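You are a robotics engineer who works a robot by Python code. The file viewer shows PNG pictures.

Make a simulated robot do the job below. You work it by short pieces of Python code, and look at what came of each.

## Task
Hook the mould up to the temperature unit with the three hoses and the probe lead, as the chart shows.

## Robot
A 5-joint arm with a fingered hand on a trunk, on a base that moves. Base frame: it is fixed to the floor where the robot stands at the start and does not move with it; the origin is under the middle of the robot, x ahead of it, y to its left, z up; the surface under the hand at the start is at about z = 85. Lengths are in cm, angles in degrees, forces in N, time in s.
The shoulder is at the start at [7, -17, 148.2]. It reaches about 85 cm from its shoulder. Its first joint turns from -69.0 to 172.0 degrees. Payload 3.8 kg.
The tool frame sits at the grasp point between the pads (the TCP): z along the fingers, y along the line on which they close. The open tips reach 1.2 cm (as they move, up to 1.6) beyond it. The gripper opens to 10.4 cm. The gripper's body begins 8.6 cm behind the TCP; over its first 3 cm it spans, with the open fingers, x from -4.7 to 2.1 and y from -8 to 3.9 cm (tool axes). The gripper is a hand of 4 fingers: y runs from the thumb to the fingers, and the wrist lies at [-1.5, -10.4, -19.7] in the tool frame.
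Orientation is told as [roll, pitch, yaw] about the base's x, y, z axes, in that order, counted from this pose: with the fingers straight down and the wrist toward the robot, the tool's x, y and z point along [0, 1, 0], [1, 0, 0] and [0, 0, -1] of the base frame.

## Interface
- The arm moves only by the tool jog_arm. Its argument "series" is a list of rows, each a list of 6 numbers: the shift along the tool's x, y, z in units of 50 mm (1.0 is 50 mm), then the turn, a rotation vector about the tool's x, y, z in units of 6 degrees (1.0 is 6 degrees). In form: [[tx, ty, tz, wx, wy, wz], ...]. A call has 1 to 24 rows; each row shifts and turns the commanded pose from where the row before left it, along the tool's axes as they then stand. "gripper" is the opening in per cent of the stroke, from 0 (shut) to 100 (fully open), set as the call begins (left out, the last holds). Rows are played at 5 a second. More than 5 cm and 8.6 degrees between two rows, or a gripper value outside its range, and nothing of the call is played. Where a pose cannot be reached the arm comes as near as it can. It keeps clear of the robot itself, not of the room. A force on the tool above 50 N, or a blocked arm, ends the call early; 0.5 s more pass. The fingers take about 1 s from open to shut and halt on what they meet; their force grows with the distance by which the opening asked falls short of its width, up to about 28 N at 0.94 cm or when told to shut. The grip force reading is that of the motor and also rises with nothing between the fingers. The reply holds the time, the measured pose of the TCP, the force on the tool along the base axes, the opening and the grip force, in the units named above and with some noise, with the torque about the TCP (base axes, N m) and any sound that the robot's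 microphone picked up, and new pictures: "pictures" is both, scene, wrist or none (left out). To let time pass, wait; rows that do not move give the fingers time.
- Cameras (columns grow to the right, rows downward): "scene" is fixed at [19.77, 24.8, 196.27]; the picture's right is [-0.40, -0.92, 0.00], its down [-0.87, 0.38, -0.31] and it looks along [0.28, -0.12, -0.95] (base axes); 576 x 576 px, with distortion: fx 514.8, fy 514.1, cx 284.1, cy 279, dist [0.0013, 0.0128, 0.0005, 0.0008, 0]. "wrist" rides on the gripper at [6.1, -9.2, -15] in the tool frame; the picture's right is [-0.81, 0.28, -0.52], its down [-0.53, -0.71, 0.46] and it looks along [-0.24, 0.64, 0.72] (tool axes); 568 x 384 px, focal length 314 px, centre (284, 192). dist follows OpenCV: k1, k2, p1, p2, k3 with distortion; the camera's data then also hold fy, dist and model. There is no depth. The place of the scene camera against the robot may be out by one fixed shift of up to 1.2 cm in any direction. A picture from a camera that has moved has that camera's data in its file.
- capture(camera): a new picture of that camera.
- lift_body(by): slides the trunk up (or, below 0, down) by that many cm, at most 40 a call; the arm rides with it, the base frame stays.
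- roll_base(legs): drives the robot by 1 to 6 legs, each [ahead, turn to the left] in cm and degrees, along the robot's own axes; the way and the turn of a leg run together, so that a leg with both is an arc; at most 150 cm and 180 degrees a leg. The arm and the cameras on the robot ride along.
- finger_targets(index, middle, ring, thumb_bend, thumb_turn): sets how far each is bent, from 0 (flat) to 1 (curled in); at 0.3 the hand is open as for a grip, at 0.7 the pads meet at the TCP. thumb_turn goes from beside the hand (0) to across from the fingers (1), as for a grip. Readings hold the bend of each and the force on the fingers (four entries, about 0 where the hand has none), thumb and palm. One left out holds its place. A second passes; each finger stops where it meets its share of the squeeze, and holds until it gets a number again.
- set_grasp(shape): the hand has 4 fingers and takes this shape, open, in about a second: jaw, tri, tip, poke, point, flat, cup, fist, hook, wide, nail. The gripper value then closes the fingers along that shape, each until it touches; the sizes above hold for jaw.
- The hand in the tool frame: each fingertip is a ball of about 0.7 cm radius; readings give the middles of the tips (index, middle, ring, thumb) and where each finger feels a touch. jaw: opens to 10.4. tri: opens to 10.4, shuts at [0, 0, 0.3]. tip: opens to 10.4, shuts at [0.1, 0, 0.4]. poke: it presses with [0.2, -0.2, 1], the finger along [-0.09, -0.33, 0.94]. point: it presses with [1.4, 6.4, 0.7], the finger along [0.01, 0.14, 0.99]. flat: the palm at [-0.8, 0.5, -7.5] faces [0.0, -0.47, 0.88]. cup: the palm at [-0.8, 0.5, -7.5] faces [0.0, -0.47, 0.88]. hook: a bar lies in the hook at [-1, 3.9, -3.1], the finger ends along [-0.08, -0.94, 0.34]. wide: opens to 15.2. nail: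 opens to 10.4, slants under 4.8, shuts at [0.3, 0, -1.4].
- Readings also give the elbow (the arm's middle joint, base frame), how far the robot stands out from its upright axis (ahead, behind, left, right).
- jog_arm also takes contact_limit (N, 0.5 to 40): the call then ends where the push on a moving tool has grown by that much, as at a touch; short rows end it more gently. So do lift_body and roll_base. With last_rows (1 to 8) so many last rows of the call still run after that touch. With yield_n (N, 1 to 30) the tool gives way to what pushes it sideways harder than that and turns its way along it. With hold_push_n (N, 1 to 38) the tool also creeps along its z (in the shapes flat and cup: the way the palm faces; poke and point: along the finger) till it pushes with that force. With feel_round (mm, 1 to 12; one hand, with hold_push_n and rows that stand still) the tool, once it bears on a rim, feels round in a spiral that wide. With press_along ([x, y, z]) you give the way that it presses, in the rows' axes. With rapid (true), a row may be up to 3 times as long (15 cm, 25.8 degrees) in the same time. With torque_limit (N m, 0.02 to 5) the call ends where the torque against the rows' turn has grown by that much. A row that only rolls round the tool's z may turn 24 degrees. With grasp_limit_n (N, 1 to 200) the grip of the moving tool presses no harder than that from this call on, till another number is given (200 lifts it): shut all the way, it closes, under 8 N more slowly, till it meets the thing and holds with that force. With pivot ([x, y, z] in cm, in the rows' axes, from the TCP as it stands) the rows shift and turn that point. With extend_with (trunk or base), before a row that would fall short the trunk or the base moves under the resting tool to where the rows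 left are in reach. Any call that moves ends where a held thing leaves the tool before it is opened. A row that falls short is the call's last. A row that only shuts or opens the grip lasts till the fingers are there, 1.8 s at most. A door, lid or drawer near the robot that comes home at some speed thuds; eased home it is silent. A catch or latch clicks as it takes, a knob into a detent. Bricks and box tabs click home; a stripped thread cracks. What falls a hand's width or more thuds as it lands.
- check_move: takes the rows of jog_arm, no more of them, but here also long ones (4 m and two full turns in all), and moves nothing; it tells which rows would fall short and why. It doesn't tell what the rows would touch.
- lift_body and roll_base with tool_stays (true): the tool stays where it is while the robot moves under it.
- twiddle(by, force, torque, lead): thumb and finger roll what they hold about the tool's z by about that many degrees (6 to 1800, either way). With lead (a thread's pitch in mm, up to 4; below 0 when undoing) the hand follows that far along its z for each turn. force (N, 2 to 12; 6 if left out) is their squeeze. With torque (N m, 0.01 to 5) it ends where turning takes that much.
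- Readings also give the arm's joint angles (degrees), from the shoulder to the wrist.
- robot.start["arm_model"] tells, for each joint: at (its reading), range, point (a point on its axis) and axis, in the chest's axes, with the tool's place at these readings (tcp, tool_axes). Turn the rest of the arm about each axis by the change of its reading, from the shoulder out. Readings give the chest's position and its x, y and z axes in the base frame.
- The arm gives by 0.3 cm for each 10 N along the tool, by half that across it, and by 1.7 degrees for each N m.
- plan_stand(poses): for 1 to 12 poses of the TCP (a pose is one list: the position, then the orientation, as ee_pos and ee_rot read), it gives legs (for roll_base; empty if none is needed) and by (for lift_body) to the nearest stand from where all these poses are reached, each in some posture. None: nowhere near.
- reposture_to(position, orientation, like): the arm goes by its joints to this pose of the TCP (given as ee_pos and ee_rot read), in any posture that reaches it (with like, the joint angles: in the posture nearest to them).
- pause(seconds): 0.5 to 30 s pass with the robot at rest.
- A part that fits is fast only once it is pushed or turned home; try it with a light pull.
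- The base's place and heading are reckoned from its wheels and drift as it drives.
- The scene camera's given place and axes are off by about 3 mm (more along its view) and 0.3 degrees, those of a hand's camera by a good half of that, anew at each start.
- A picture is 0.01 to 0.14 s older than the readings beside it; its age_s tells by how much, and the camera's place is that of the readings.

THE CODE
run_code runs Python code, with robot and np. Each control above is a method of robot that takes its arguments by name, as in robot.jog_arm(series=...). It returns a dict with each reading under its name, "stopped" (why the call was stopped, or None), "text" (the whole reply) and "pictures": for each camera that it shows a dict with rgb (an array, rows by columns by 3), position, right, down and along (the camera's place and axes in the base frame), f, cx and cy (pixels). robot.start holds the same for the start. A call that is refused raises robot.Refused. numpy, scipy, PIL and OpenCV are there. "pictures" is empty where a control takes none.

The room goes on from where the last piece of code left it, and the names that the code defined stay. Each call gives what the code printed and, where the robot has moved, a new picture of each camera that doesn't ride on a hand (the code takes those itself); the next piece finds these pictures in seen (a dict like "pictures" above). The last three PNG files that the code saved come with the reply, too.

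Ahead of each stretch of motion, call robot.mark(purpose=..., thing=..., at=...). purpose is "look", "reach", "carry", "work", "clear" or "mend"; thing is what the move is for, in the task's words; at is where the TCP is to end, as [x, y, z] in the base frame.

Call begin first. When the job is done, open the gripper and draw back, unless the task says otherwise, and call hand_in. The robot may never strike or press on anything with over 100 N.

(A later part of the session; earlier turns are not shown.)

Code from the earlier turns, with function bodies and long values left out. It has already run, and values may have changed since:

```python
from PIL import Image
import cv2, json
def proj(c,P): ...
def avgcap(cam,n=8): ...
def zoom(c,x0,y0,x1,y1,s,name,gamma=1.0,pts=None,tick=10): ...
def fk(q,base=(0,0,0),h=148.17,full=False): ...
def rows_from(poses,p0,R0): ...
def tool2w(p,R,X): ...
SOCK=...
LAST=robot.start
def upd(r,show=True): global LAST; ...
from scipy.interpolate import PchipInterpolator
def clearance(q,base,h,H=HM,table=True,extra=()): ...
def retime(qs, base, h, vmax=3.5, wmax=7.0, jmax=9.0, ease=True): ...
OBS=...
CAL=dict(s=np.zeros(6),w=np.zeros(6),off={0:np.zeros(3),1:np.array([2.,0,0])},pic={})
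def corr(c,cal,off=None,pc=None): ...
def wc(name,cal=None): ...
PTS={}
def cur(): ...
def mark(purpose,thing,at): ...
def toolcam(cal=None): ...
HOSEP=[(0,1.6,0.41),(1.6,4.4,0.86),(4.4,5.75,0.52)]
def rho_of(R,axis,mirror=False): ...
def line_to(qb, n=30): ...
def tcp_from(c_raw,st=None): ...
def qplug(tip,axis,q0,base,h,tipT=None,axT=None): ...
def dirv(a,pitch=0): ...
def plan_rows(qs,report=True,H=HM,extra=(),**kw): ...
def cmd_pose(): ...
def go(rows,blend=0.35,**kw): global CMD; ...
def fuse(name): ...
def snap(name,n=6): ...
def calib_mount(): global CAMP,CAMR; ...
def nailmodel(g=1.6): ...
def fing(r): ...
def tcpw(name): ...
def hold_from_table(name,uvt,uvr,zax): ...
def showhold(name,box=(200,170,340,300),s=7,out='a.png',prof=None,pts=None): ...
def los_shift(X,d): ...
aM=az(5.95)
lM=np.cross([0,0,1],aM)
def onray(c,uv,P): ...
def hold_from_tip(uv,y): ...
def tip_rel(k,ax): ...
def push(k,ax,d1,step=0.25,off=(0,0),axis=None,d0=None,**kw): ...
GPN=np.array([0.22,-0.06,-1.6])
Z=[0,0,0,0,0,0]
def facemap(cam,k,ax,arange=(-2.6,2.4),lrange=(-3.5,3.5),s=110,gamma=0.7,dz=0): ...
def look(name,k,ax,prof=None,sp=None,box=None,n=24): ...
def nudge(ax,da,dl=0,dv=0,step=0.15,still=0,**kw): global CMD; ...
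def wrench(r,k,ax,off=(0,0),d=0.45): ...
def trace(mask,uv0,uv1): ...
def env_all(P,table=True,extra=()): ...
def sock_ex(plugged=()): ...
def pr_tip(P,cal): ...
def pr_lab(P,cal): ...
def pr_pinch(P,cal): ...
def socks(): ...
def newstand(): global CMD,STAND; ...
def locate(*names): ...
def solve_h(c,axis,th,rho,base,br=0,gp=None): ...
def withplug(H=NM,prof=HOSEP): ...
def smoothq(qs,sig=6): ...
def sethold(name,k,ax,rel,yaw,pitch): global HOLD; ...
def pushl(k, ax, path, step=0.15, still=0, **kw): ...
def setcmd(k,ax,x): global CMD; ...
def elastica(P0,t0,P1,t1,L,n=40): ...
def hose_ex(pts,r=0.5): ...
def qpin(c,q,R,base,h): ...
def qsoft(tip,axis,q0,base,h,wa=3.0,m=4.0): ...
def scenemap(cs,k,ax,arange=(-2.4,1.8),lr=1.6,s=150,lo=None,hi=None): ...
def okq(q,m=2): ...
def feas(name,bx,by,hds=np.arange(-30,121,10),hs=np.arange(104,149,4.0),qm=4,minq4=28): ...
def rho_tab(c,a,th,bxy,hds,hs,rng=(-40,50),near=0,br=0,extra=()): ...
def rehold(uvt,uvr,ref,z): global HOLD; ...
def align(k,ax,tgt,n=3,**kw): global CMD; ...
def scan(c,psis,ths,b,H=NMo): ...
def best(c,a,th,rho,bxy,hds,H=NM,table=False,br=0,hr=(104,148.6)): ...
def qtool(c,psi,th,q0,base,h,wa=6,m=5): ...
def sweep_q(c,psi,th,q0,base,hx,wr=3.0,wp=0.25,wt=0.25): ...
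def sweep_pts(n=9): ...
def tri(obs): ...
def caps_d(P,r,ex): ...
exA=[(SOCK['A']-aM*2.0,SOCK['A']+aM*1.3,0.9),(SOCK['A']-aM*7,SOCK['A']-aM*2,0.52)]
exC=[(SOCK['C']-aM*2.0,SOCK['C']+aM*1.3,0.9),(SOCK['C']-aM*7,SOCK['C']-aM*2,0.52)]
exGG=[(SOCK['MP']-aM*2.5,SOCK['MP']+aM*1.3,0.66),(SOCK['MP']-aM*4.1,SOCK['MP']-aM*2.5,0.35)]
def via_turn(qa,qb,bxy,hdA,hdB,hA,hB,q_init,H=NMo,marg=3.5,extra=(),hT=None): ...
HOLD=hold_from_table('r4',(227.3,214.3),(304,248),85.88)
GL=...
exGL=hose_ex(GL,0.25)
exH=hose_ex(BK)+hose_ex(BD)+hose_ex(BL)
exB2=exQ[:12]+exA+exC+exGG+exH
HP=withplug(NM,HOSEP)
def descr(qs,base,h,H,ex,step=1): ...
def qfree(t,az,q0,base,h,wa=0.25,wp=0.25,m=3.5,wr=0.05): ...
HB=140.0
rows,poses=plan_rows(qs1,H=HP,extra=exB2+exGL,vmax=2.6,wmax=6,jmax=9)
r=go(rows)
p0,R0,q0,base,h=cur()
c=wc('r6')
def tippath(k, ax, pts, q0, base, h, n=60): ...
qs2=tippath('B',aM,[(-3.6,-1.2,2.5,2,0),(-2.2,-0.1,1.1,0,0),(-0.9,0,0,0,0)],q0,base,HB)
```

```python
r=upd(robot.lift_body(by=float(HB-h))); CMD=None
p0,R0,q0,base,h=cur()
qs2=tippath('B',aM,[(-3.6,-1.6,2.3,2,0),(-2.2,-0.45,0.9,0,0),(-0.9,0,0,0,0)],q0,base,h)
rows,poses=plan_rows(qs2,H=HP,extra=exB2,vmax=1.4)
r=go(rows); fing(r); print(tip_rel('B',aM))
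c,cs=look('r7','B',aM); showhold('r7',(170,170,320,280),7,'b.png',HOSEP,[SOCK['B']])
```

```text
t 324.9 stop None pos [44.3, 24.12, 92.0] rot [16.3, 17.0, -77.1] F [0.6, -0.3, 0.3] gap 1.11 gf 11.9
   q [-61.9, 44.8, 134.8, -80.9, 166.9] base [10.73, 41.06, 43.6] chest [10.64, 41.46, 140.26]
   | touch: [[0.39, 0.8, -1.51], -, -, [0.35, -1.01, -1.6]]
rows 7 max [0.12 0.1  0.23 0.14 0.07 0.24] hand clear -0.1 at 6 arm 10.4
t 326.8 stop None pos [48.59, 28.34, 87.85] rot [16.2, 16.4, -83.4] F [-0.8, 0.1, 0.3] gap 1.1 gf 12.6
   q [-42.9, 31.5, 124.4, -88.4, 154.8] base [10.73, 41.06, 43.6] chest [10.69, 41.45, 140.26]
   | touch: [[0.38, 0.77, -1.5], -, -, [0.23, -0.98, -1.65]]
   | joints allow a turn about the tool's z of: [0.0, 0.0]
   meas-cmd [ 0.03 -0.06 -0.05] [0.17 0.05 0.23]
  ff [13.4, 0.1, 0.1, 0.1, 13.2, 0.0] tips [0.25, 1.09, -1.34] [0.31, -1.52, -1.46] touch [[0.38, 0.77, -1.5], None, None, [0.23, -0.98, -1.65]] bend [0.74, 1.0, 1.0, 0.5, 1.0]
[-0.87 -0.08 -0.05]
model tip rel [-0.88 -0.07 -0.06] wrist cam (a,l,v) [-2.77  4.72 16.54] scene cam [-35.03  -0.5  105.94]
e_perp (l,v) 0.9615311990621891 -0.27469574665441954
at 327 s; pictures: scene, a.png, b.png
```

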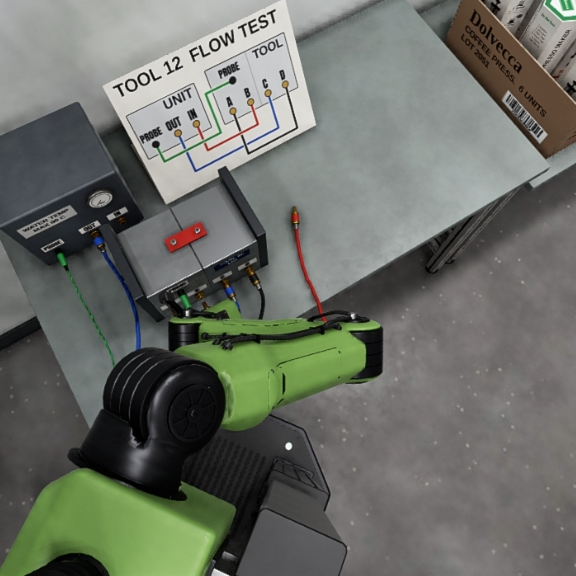

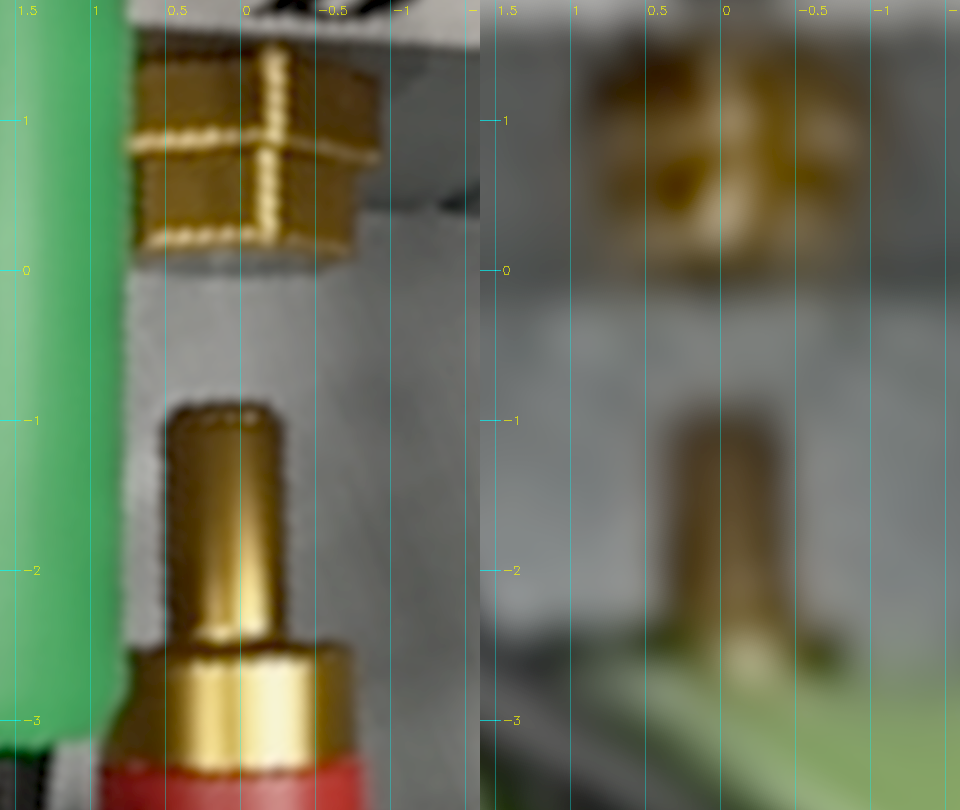

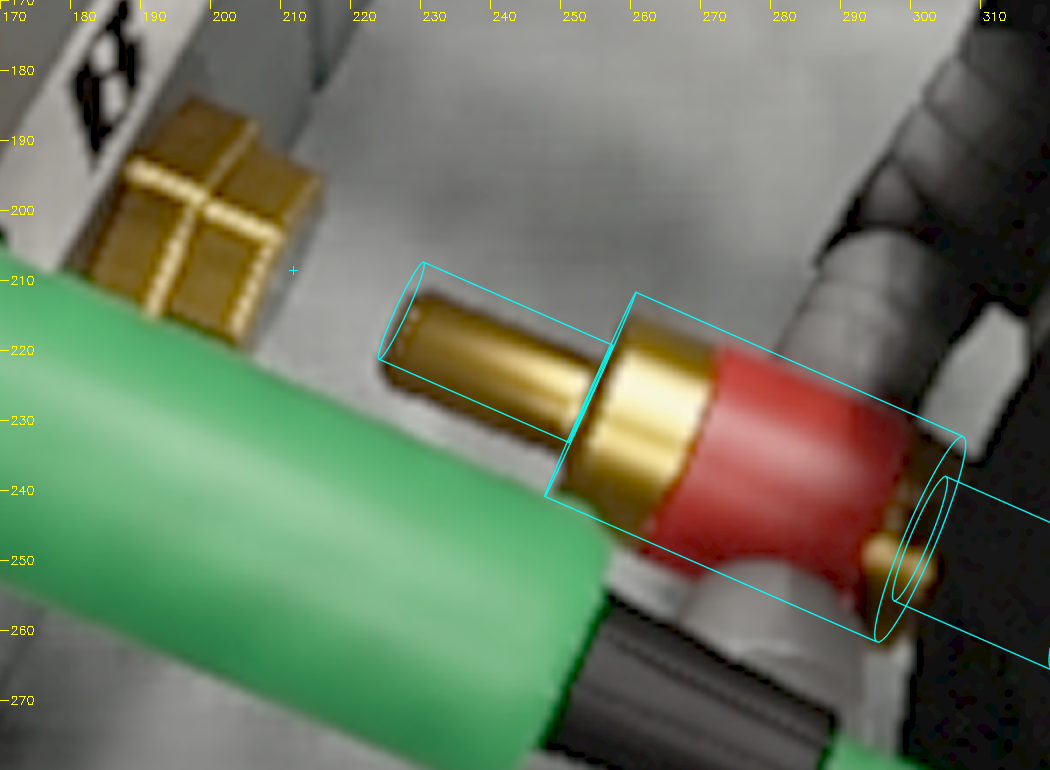

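```python
im,A_,L_=scenemap(cs,'B',aM)
for lo,hi in ((-1.9,-1.2),(0.1,0.7),(0.8,1.3)):
    m=(A_>lo)&(A_<hi); pr=im[m].mean(0); sig=(pr[:,0]-pr[:,2])/(pr.sum(1)); sig=sig-np.median(np.r_[sig[:40],sig[-40:]]); sig=np.clip(sig,0,None); w=np.clip(sig/sig.max()-0.3,0,0.3)
    print(lo,hi,'centre',(w*L_).sum()/w.sum(),'width',w.sum()/0.3/150)
fing(LAST)
```

```text
-1.9 -1.2 centre -0.035533626983490676 width 0.6868879
0.1 0.7 centre -0.051402873078458346 width 1.5535902
0.8 1.3 centre -0.030279702708150627 width 1.5805793
  ff [13.4, 0.1, 0.1, 0.1, 13.2, 0.0] tips [0.25, 1.09, -1.34] [0.31, -1.52, -1.46] touch [[0.38, 0.77, -1.5], None, None, [0.23, -0.98, -1.65]] bend [0.74, 1.0, 1.0, 0.5, 1.0]
at 327 s; pictures: none, as the robot has not moved
```

```python
def plugview(name,s=120):
    c=wc(name); p,R=tcpw(name); t=p+R@HOLD['tip']; ax=R@HOLD['ax']; o=c['position']-t; e=np.cross(o,ax); e/=np.linalg.norm(e)
    A=np.arange(0.4,-4.9,-1/s); L=np.arange(1.3,-1.3,-1/s); AA,LL=np.meshgrid(A,L,indexing='ij')
    uv=proj(c,(t+AA[...,None]*ax+LL[...,None]*e).reshape(-1,3)).reshape(AA.shape+(2,)).astype(np.float32)
    return cv2.remap(c['rgb'].astype(np.float32),uv[...,0],uv[...,1],cv2.INTER_CUBIC),A,L
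def ringfit(name):
    im,A,L=plugview(name); sig=(im[...,0]-im[...,1])/(im[...,0]+im[...,1]+10); out=[]
    for l_ in np.arange(-0.6,0.75,0.1):
        j=np.argmin(abs(L-l_)); m=(A<-2.05)&(A>-2.8); s_=sig[m,j-3:j+4].mean(1); lo,hi=s_[:12].mean(),s_[-12:].mean()
        f=np.clip((s_-lo)/(hi-lo),0,1); out.append((l_,A[m][-1]+f.sum()/120))
    out=np.array(out); pf=np.polyfit(out[:,0],out[:,1],2); print(name,'ring: curv %.3f slope %.3f at %.3f'%tuple(pf),'rms %.3f'%np.std(np.polyval(pf,out[:,0])-out[:,1])); return im
ims=[ringfit(n) for n in ('r4','r5','r6','r7')]
o=(255*(np.clip(np.hstack(ims),0,255)/255)**0.6).astype(np.uint8)
for k in range(4):
    for l_ in (-0.86,-0.41,0.41,0.86): x=int(k*ims[0].shape[1]+(1.3-l_)*120); o[::4,x]=(0,255,255)
Image.fromarray(o).save('a.png')
```

```text
r4 ring: curv 0.141 slope 0.004 at -2.470 rms 0.013
r5 ring: curv 0.157 slope 0.023 at -2.467 rms 0.014
r6 ring: curv 0.260 slope 0.018 at -2.483 rms 0.014
r7 ring: curv 0.218 slope -0.048 at -2.471 rms 0.010
at 327 s; pictures: a.png
```

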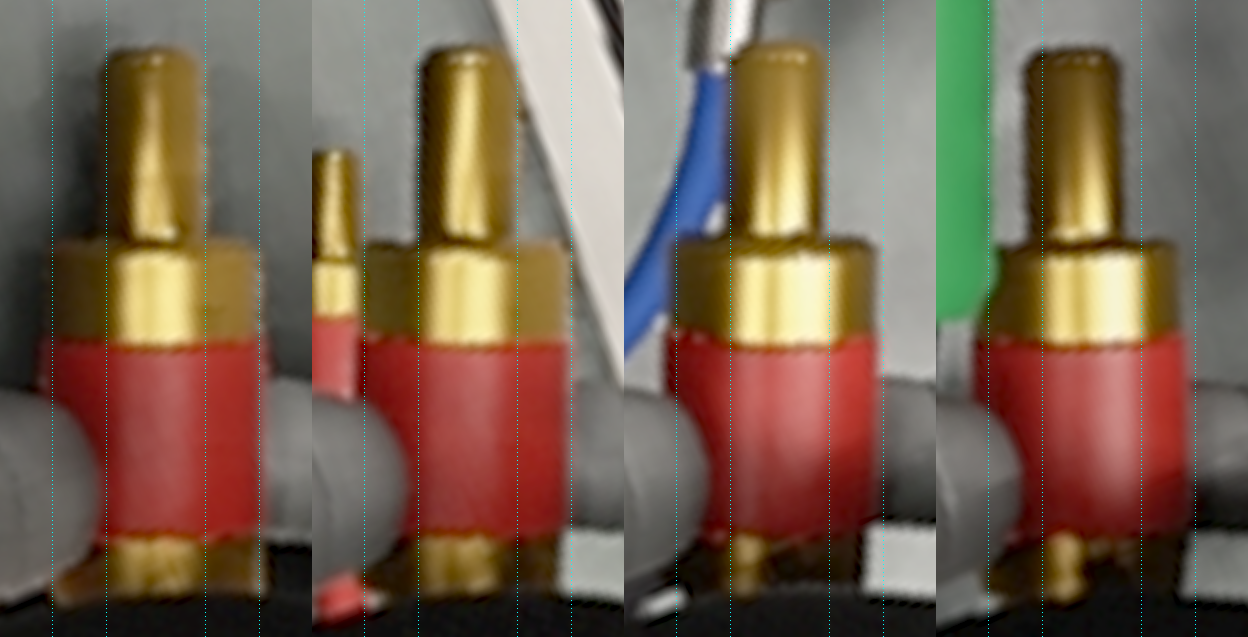

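```python
sethold('r7','B',aM,(-0.92,0.09,-0.06),3.0,0.0)
mark('work','red hose, near plug into B',cur()[0]+aM*2.5)
p0,R0,q0,base,h=cur()
qa=qplug(SOCK['B']+aM*-0.45+lM*-0.03,aM,q0,base,h); poses=[fk(qa,base,h)]; q=qa
for d in np.arange(-0.3,0.8,0.15):
    q=qplug(SOCK['B']+aM*d+lM*-0.03,aM,q,base,h); poses.append(fk(q,base,h))
CMD=None; r=go(rows_from(poses,*cmd_pose())+[Z],contact_limit=4); fing(r); print(tip_rel('B',aM)); wrench(r,'B',aM)
c,cs=look('r8','B',aM)
```

```text
{'tip': array([ 3.82, -0.05, -0.63]), 'ax': array([ 0.96, -0.03,  0.29])}
t 329.4 stop stopped in row 10: the force on the tool changed by as much as was asked; the commanded pose now lies on the row's line, as far along as the tool got pos [50.1, 28.26, 87.99] rot [16.1, 13.8, -86.3] F [-1.1, -0.1, -0.2] gap 0.95 gf 27.7
   q [-38.7, 30.9, 122.6, -93.5, 154.6] base [10.73, 41.06, 43.6] chest [10.66, 41.43, 140.26]
   | touch: [[0.31, 0.79, -1.34], -, -, [0.18, -0.94, -1.68]]
   | joints allow a turn about the tool's z of: [0.0, 0.0]
   | stopped in row 10: the force on the tool changed by as much as was asked; the commanded pose now lies on the row's line, as far along as the tool got
   meas-cmd [-0.17 -0.24  0.11] [-0.09 -0.21 -0.08]
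  ff [25.8, 0.0, 0.0, 0.1, 26.2, 0.0] tips [0.33, 1.2, -1.26] [0.23, -1.31, -1.54] touch [[0.31, 0.79, -1.34], None, None, [0.18, -0.94, -1.68]] bend [0.74, 1.0, 1.0, 0.5, 1.0]
[ 0.56 -0.25  0.1 ]
  F [-1.1   0.01 -0.2 ] M about hole [ 0.02 -0.02  0.  ]
model tip rel [ 0.55 -0.23 -0.02] wrist cam (a,l,v) [-0.99  5.23 16.35] scene cam [-35.03  -0.5  105.94]
e_perp (l,v) 0.9523884635053004 -0.30488721616691805
at 329 s; pictures: scene, a.png
```

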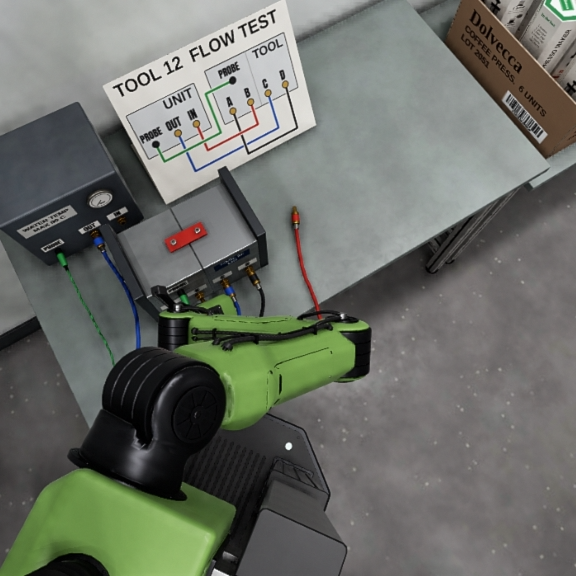

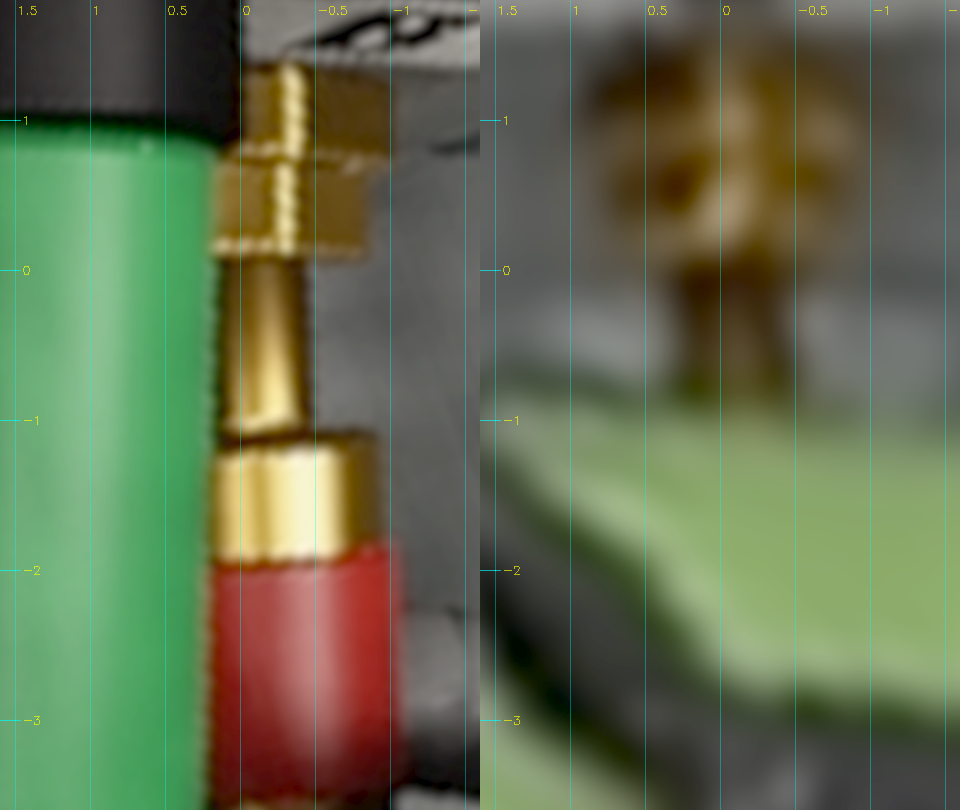

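```python
setcmd('B',aM,(0.6,-0.23,0.08))
r=pushl('B',aM,[(0.6,-0.23,0.08),(0.9,0.02,0.05),(2.1,0.4,0.12)],step=0.15,still=2)
c,cs=look('r9','B',aM,n=2)
```

```text
t 332.2 stop None pos [50.88, 28.22, 88.02] rot [16.6, 13.1, -86.4] F [-24.3, -1.2, -9.0] gap 0.92 gf 27.6
   q [-36.9, 31.2, 121.4, -94.3, 154.1] base [10.72, 41.05, 43.6] chest [10.26, 41.25, 140.33]
   | mean force: [-23.36, -2.66, -8.49]
   | touch: [[0.37, 0.93, -1.39], -, -, [0.09, -0.75, -1.67]]
   | joints allow a turn about the tool's z of: [0.0, 0.0]
   meas-cmd [-0.7  -0.81  0.03] [0.13 0.28 0.09]
  ff [28.4, 0.0, 0.0, 0.1, 37.2, 0.0] tips [0.33, 1.2, -1.26] [-0.02, -1.34, -1.56] touch [[0.37, 0.93, -1.39], None, None, [0.09, -0.75, -1.67]] bend [0.74, 1.0, 1.0, 0.5, 1.0]
  tip rel [ 1.32 -0.36  0.16]
  F [-23.51  -0.42  -8.49] M about hole [ 0.16 -0.7   0.03]
model tip rel [ 1.31 -0.31  0.13] wrist cam (a,l,v) [-0.36  5.36 16.42] scene cam [-35.03  -0.5  105.94]
e_perp (l,v) 0.950558463472908 -0.3105456609260941
at 332 s; pictures: scene, a.png
```

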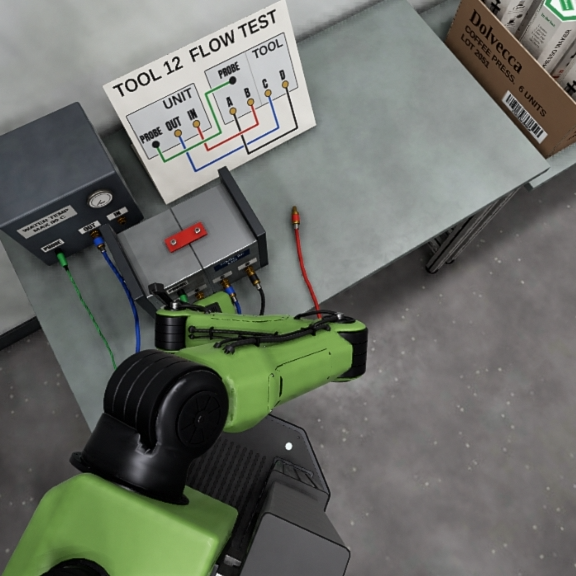

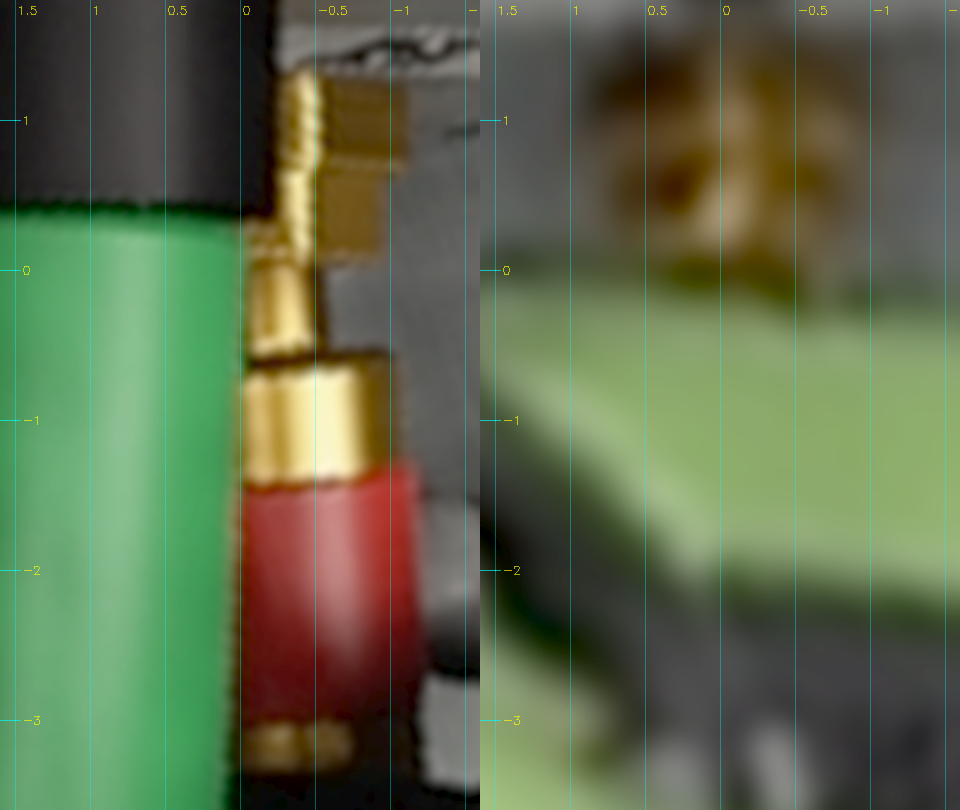

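```python
c=snap('r9',6); gp=[SOCK['MP']-aM*x for x in (0,2.8,4.1)]
zoom(c,120,100,480,384,3,'a.png',0.5,gp,tick=20)
cs=corr(avgcap('scene',8),CAL['s']); zoom(cs,130,260,270,360,7,'b.png',0.7,gp)
p,R=tcpw('r9'); print('green in tool frame',[(R.T@(g-p)).round(2) for g in gp+list(GL[1:3])]); print('C plug in tool',[(R.T@(SOCK['C']-aM*x-p)).round(2) for x in (0,2.8,4.1)]); print('A plug in tool',[(R.T@(SOCK['A']-aM*x-p)).round(2) for x in (0,2.8,4.1)])
print(LAST['text'])
```

```text
green in tool frame [array([ 4.09, -4.78, -6.74]), array([ 1.42, -4.69, -7.56]), array([ 0.18, -4.65, -7.94]), array([-2.49, -4.76, -7.42]), array([-5.52, -6.07, -5.01])]
C plug in tool [array([ 3.1 ,  5.54, -2.07]), array([ 0.42,  5.63, -2.89]), array([-0.82,  5.67, -3.27])]
A plug in tool [array([ 1.94, -6.1 ,  0.42]), array([-0.74, -6.01, -0.39]), array([-1.98, -5.97, -0.78])]
time_s: 332.2
ee_pos: [50.88, 28.22, 88.02]
ee_rot: [16.6, 13.1, -86.4]
force: [-24.3, -1.2, -9.0]
mean force: [-23.36, -2.66, -8.49]
torque: [0.25, -0.81, 0.0]
finger_gap: 0.92
gripper_force: 27.6
shape: nail
bend: [0.74, 1.0, 1.0, 0.5, 1.0]
finger forces: [28.4, 0.0, 0.0, 0.1, 37.2, 0.0]
fingertips: [[0.33, 1.2, -1.26], [-0.81, -0.19, -5.97], [-2.55, -0.47, -6.53], [-0.02, -1.34, -1.56]]
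touch: [[0.37, 0.93, -1.39], -, -, [0.09, -0.75, -1.67]]
joint angles: [-36.9, 31.2, 0.0, 121.4, 0.0, -94.3, 154.1]
elbow: [28.82, 10.66, 115.47]
joints allow a turn about the tool's z of: [0.0, 0.0]
trunk travel left (down, up): [-85.6, 8.4]
robot x, y, heading: [10.72, 41.05, 43.6]
stands out: [27.2, 27.2, 30.9, 41.8]
chest position: [10.26, 41.25, 140.33]
chest axes: [[0.7239, 0.6899, 0.0029], [-0.6899, 0.7239, -0.0018], [-0.0033, -0.0007, 1.0]]
at 332 s; pictures: a.png, b.png
```

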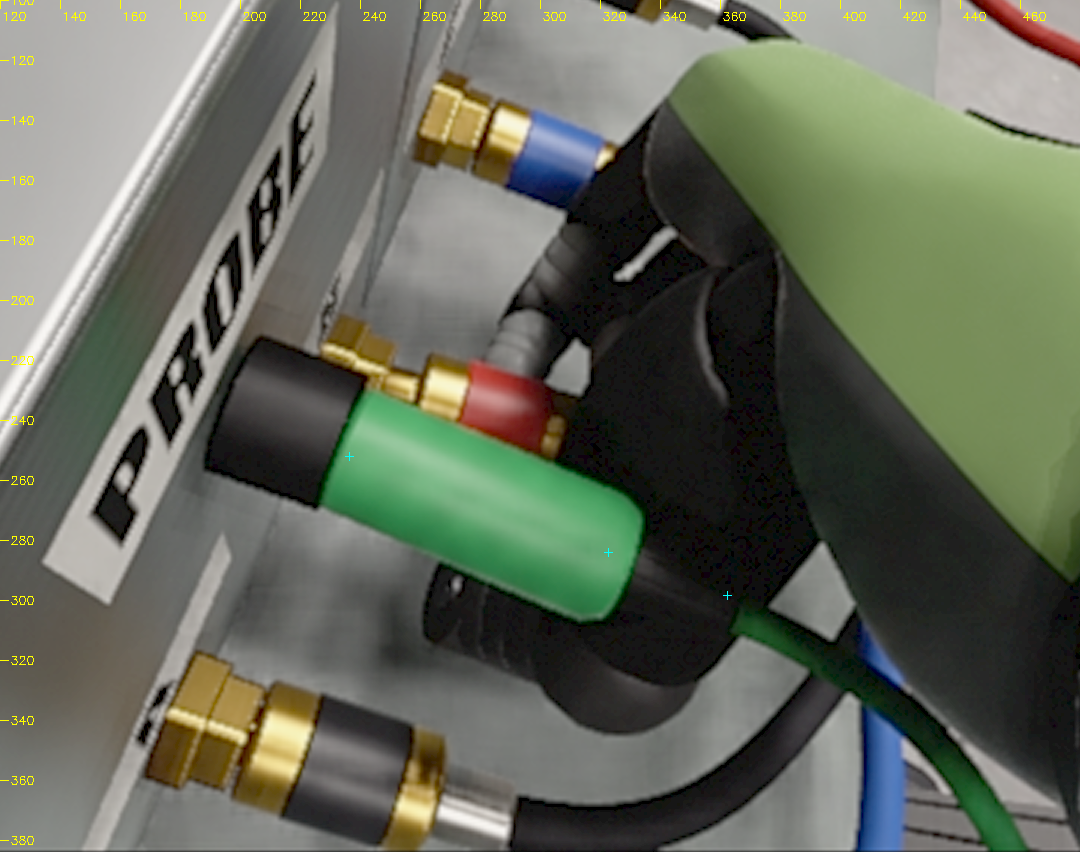

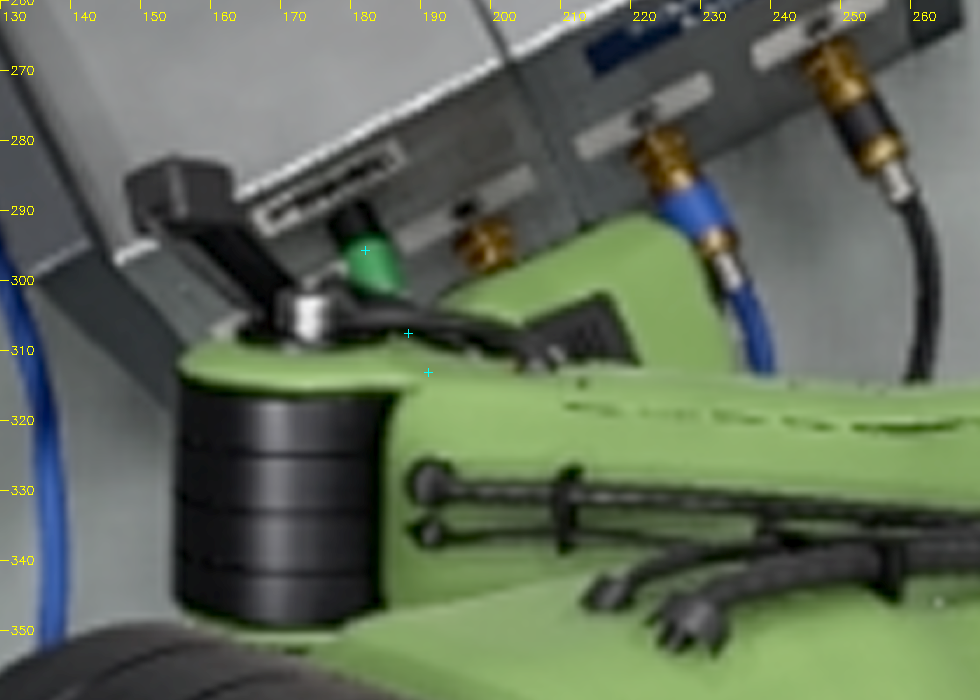

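```python
mark('mend','red hose, near plug in B',cur()[0]-aM*0.3)
r=pushl('B',aM,[(2.1,0.4,0.12),(1.0,-0.15,-0.05)],step=0.4,still=2)
c,cs=look('r10','B',aM,n=2); zoom(c,120,100,480,384,3,'b.png',0.5,gp,tick=20);
```

```text
t 333.6 stop None pos [50.78, 28.67, 87.67] rot [16.1, 14.1, -86.4] F [-5.1, -14.6, 1.1] gap 0.96 gf 27.6
   q [-36.7, 30.3, 121.4, -93.9, 153.5] base [10.74, 41.07, 43.6] chest [10.59, 41.02, 140.34]
   | mean force: [-6.16, -14.03, -0.19]
   | touch: [[0.29, 0.91, -1.37], -, -, [0.19, -0.66, -1.8]]
   | joints allow a turn about the tool's z of: [0.0, 0.0]
   meas-cmd [ 0.25  0.28 -0.16] [ 0.73 -0.2   0.27]
  ff [28.7, 0.1, 0.0, 0.0, 35.4, 0.0] tips [0.31, 1.25, -1.39] [0.15, -1.21, -1.66] touch [[0.29, 0.91, -1.37], None, None, [0.19, -0.66, -1.8]] bend [0.74, 1.0, 1.0, 0.5, 1.0]
  tip rel [ 1.28  0.08 -0.22]
  F [ -7.47 -13.38  -0.19] M about hole [ 0.49 -0.3   0.53]
model tip rel [ 1.28  0.16 -0.22] wrist cam (a,l,v) [-0.28  5.53 16.18] scene cam [-35.03  -0.5  105.94]
e_perp (l,v) 0.9462067789217584 -0.32356256199151145
at 334 s; pictures: scene, a.png, b.png
```

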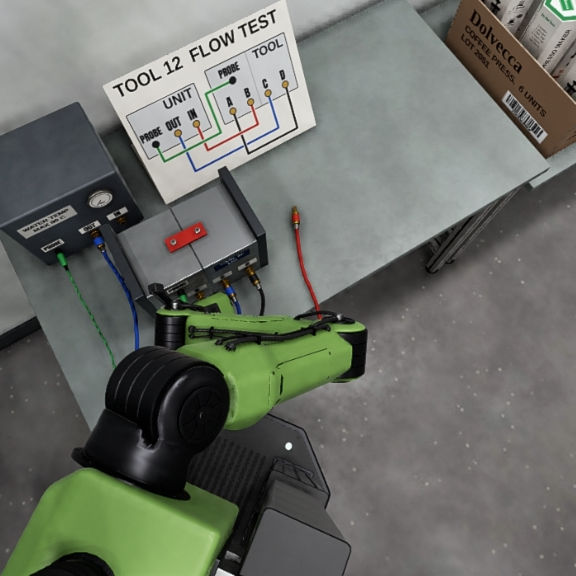

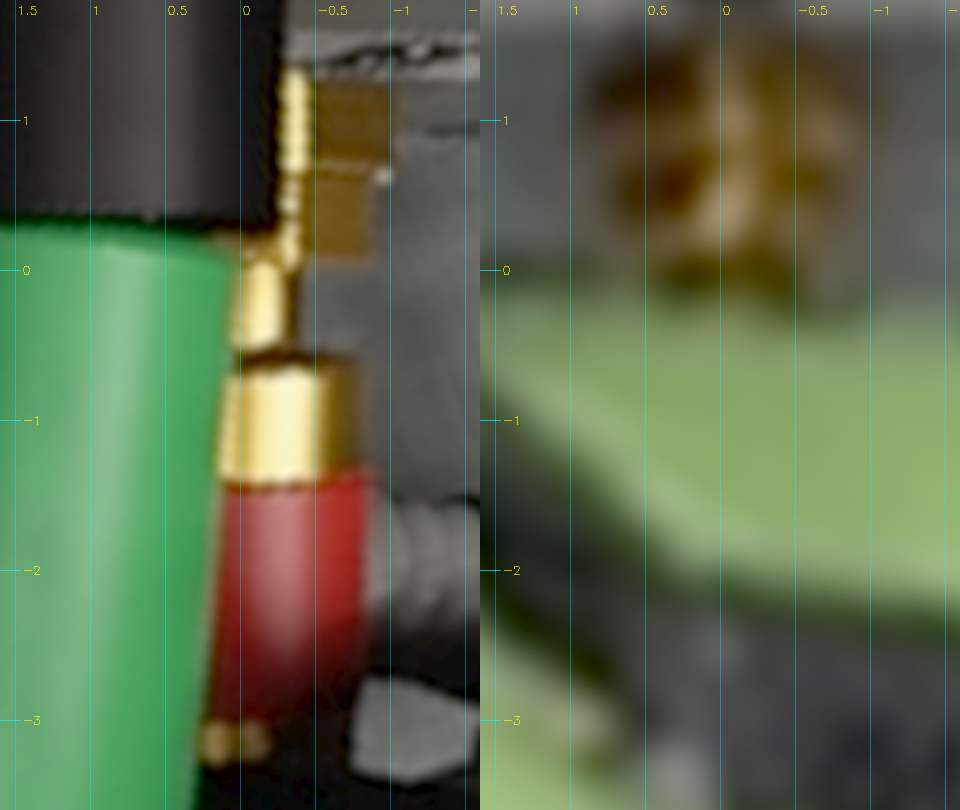

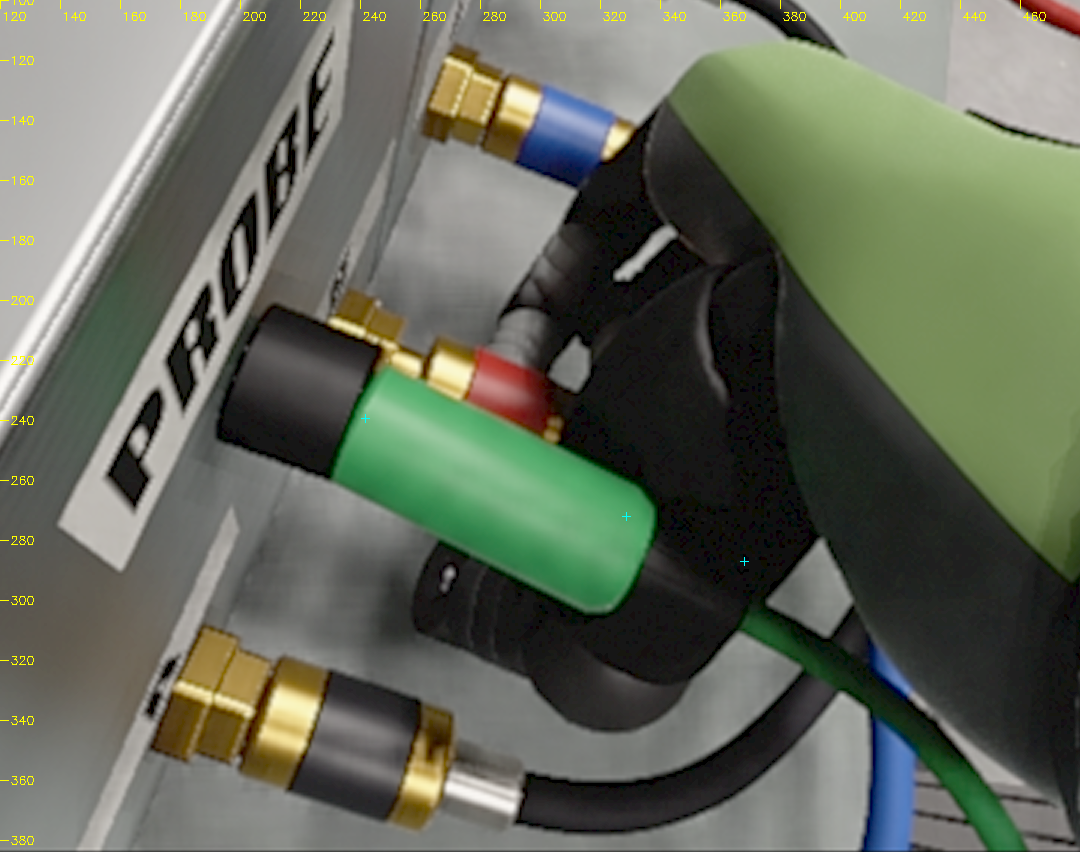

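```python
setcmd('B',aM,(1.78,0.61,-0.09))
r=pushl('B',aM,[(1.78,0.61,-0.09),(1.0,-0.2,-0.08)],step=0.4,still=2)
c,cs=look('r11','B',aM,n=2); zoom(c,120,100,480,384,3,'b.png',0.5,gp,tick=20);
```

```text
t 334.8 stop None pos [50.7, 28.52, 87.69] rot [16.0, 13.5, -85.9] F [1.9, 3.4, -1.8] gap 0.91 gf 28.2
   q [-37.7, 31.0, 121.9, -93.7, 153.9] base [10.74, 41.07, 43.7] chest [10.86, 41.4, 140.25]
   | mean force: [2.41, 2.73, -1.55]
   | touch: [[0.41, 0.93, -1.39], -, -, [0.21, -0.83, -1.63]]
   | joints allow a turn about the tool's z of: [0.0, 0.0]
   meas-cmd [ 0.16  0.16 -0.11] [-0.32 -0.4  -0.55]
  ff [32.0, 0.0, 0.1, 0.0, 36.0, 0.0] tips [0.27, 1.17, -1.32] [0.18, -1.36, -1.69] touch [[0.41, 0.93, -1.39], None, None, [0.21, -0.83, -1.63]] bend [0.74, 1.0, 1.0, 0.5, 1.0]
  tip rel [ 1.19 -0.01 -0.21]
  F [ 2.66  2.49 -1.55] M about hole [ 0.04 -0.24 -0.03]
model tip rel [ 1.17  0.01 -0.18] wrist cam (a,l,v) [-0.39  5.56 16.17] scene cam [-35.03  -0.5  105.94]
e_perp (l,v) 0.9455868195084643 -0.32536989223323476
at 335 s; pictures: scene, a.png, b.png
```

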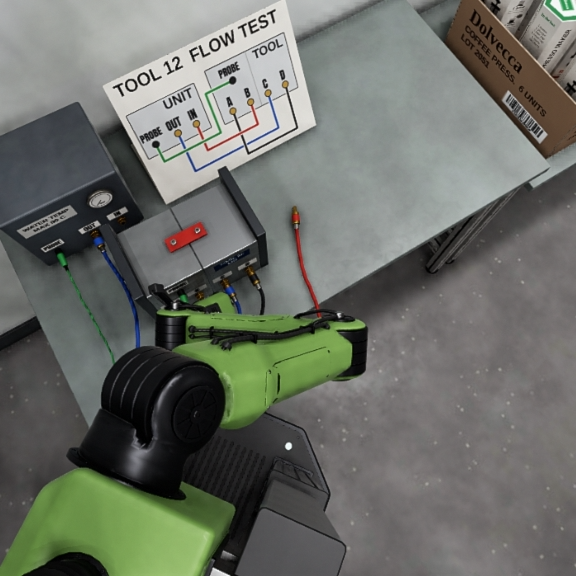

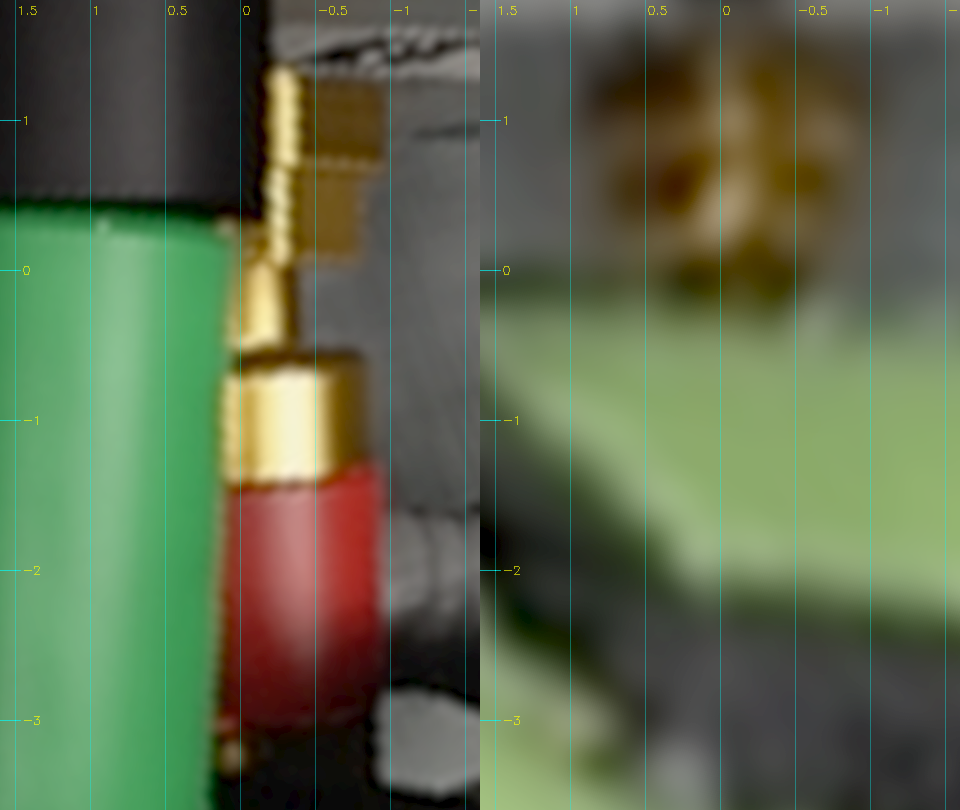

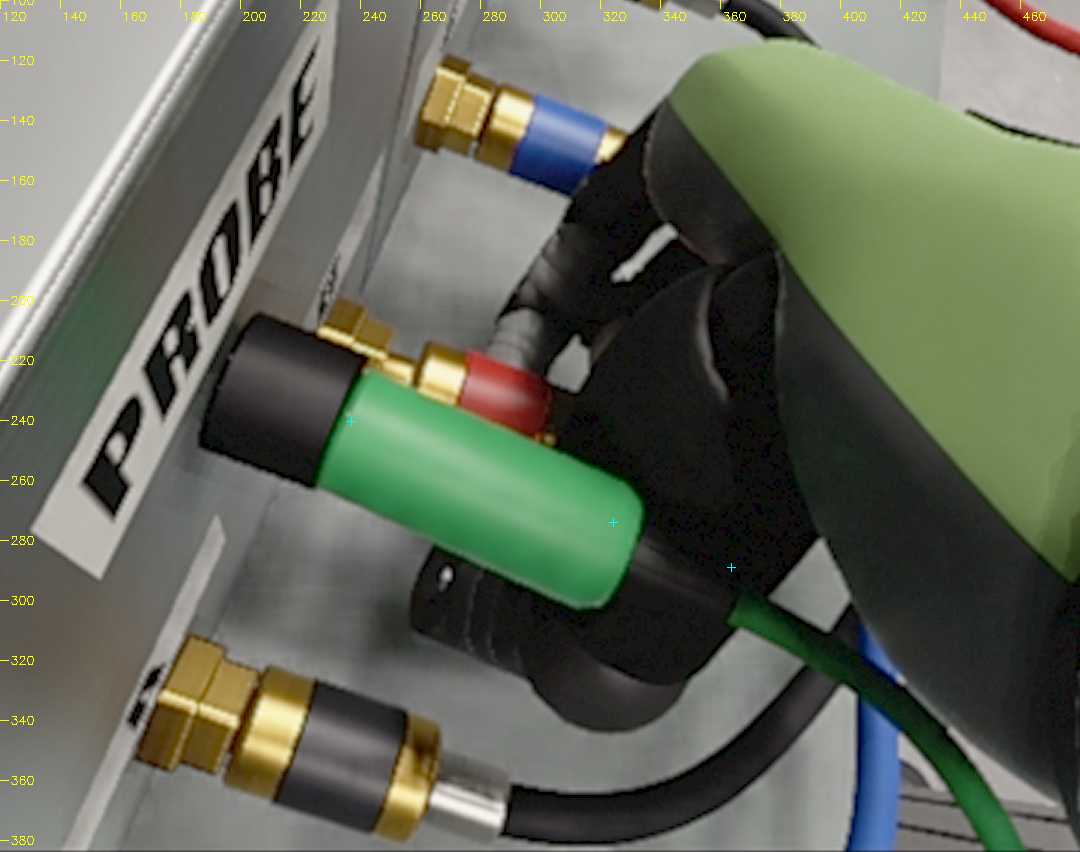

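```python
setcmd('B',aM,(1.0,-0.2,-0.08))
p0,R0,q0,base,h=cur(); poses=[]; q=q0
for x in [(1.0,-0.2,-0.08),(0.6,-0.12,-0.06),(0.15,-0.08,-0.05),(-0.3,-0.05,-0.05)]:
    q=qplug(SOCK['B']+aM*x[0]+lM*x[1]+np.array([0,0,x[2]]),aM,q,base,h); poses.append(fk(q,base,h))
r=go(rows_from(poses,*cmd_pose()),blend=0,gripper=20); fing(r); print(tip_rel('B',aM)); wrench(r,'B',aM)
c,cs=look('r12','B',aM,n=6); p,R=tcpw('r12'); zoom(c,150,150,380,330,4.5,'b.png',0.5,gp+[p+R@np.array(GPN)],tick=20);
```

```text
t 337.3 stop None pos [49.12, 28.18, 87.87] rot [15.6, 14.4, -86.3] F [-0.7, 0.6, 1.3] gap 2.36 gf 0.1
   q [-40.0, 30.6, 123.4, -92.8, 155.0] base [10.73, 41.06, 43.6] chest [10.65, 41.42, 140.33]
   | touch: [[0.61, 5.47, -3.37], -, -, -]
   | joints allow a turn about the tool's z of: [0.0, 0.0]
   meas-cmd [-0.11 -0.25  0.03] [-0.91 -0.67 -0.32]
  ff [1.3, 0.1, 0.0, 0.0, 0.1, 0.1] tips [0.22, 2.13, -1.22] [0.13, -1.7, -1.7] touch [[0.61, 5.47, -3.37], None, None, None] bend [0.71, 1.0, 1.0, 0.5, 1.0]
[-0.41 -0.24 -0.06]
  F [-0.64  0.66  1.3 ] M about hole [-0.08  0.11 -0.06]
model tip rel [-0.29 -0.23 -0.04] wrist cam (a,l,v) [-1.75  5.06 16.4 ] scene cam [-35.03  -0.5  105.94]
e_perp (l,v) 0.9554805034828804 -0.2950542449518419
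at 337 s; pictures: scene, a.png, b.png
```

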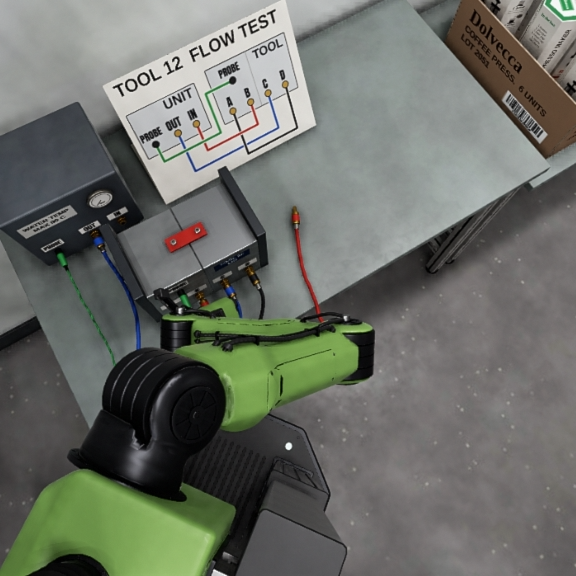

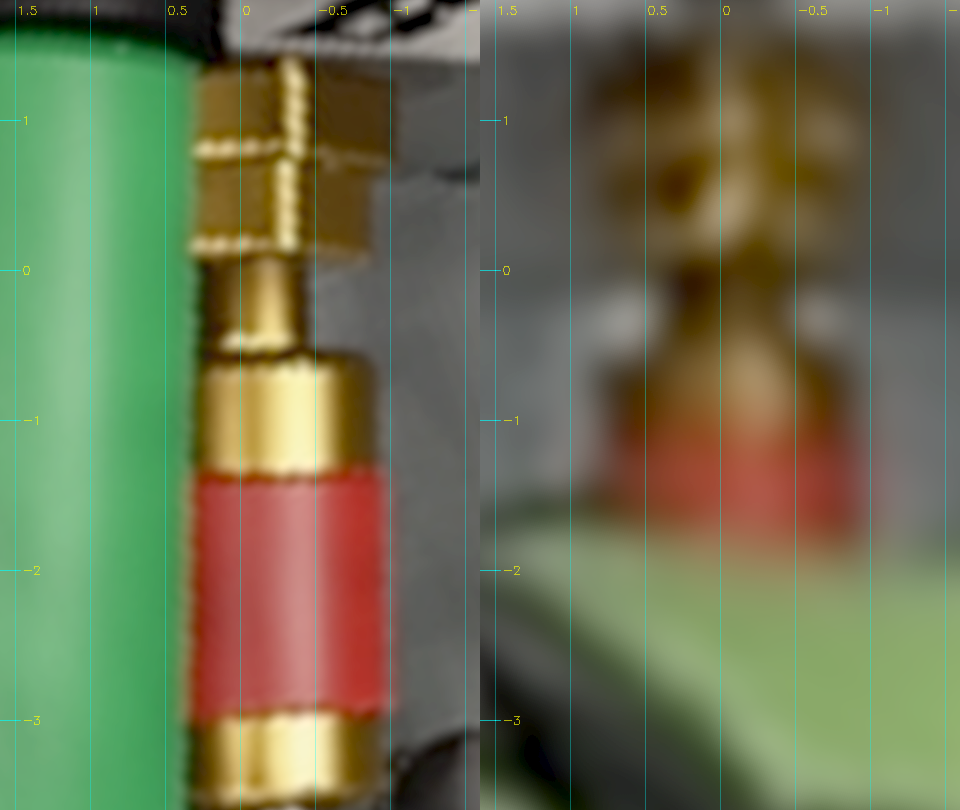

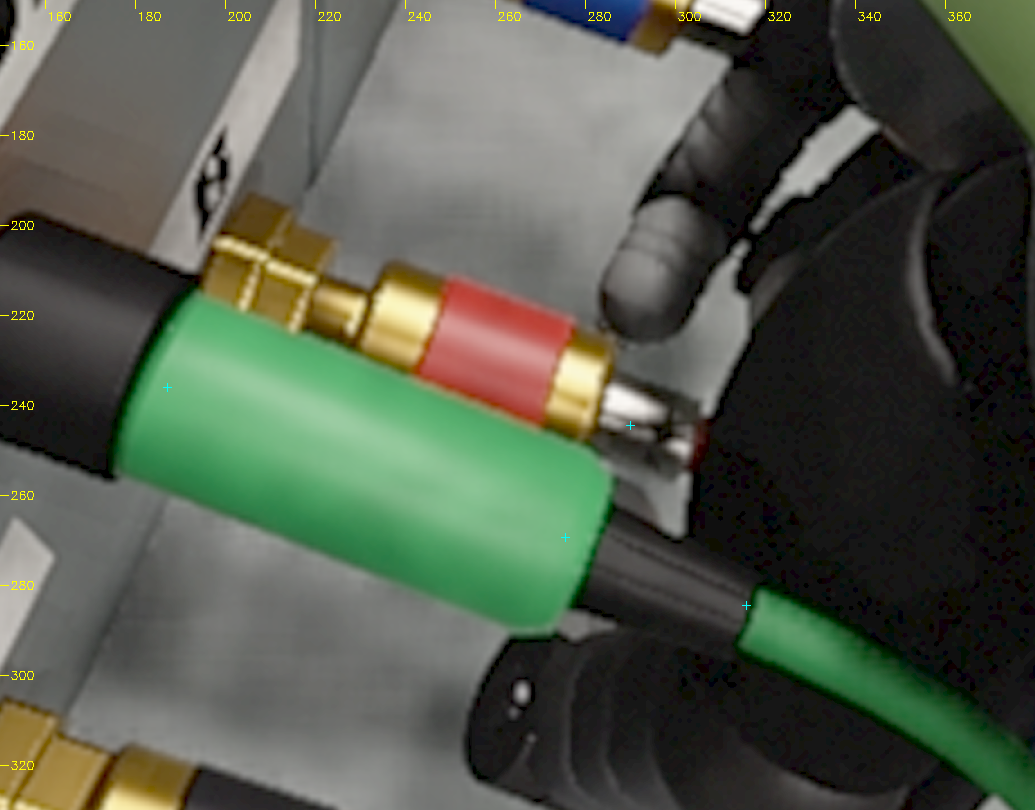

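```python
mark('work','red hose, near plug into B',cur()[0]+aM*1.0)
q=qplug(SOCK['B']+aM*-0.42+lM*0.05+np.array([0,0,-0.05]),aM,cur()[2],base,h)
r=go(rows_from([fk(q,base,h)],*cmd_pose())+[Z]*5,blend=0,gripper=0,grasp_limit_n=28); fing(r); print(tip_rel('B',aM)); wrench(r,'B',aM)
c,cs=look('r13','B',aM,n=2); p,R=tcpw('r13'); zoom(c,150,150,380,330,4.5,'b.png',0.5,gp+[p+R@np.array(GPN)],tick=20);
```

```text
t 339.0 stop None pos [48.96, 28.33, 87.69] rot [15.4, 14.8, -86.6] F [-3.0, 0.0, -0.3] gap 0.8 gf 26.8
   q [-40.1, 30.2, 123.4, -92.6, 154.9] base [10.72, 41.05, 43.6] chest [10.67, 41.38, 140.32]
   | mean force: [-0.36, -0.07, 0.96]
   | touch: [[0.63, 0.69, -1.39], -, -, [0.48, -0.48, -1.53]]
   | joints allow a turn about the tool's z of: [0.0, 0.0]
   meas-cmd [-0.14 -0.19 -0.16] [-0.87 -0.78 -0.01]
  ff [15.3, 0.0, 0.0, 0.1, 15.0, 0.0] tips [0.54, 0.97, -1.53] [0.24, -0.89, -1.54] touch [[0.63, 0.69, -1.39], None, None, [0.48, -0.48, -1.53]] bend [0.75, 0.96, 0.98, 0.5, 1.0]
[-0.55 -0.11 -0.25]
  F [-0.37 -0.04  0.96] M about hole [ 0.06  0.06 -0.03]
model tip rel [-0.57 -0.16 -0.2 ] wrist cam (a,l,v) [-1.95  5.03 16.27] scene cam [-35.03  -0.5  105.94]
e_perp (l,v) 0.9553767389544833 -0.2953900585068784
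at 339 s; pictures: scene, a.png, b.png
```

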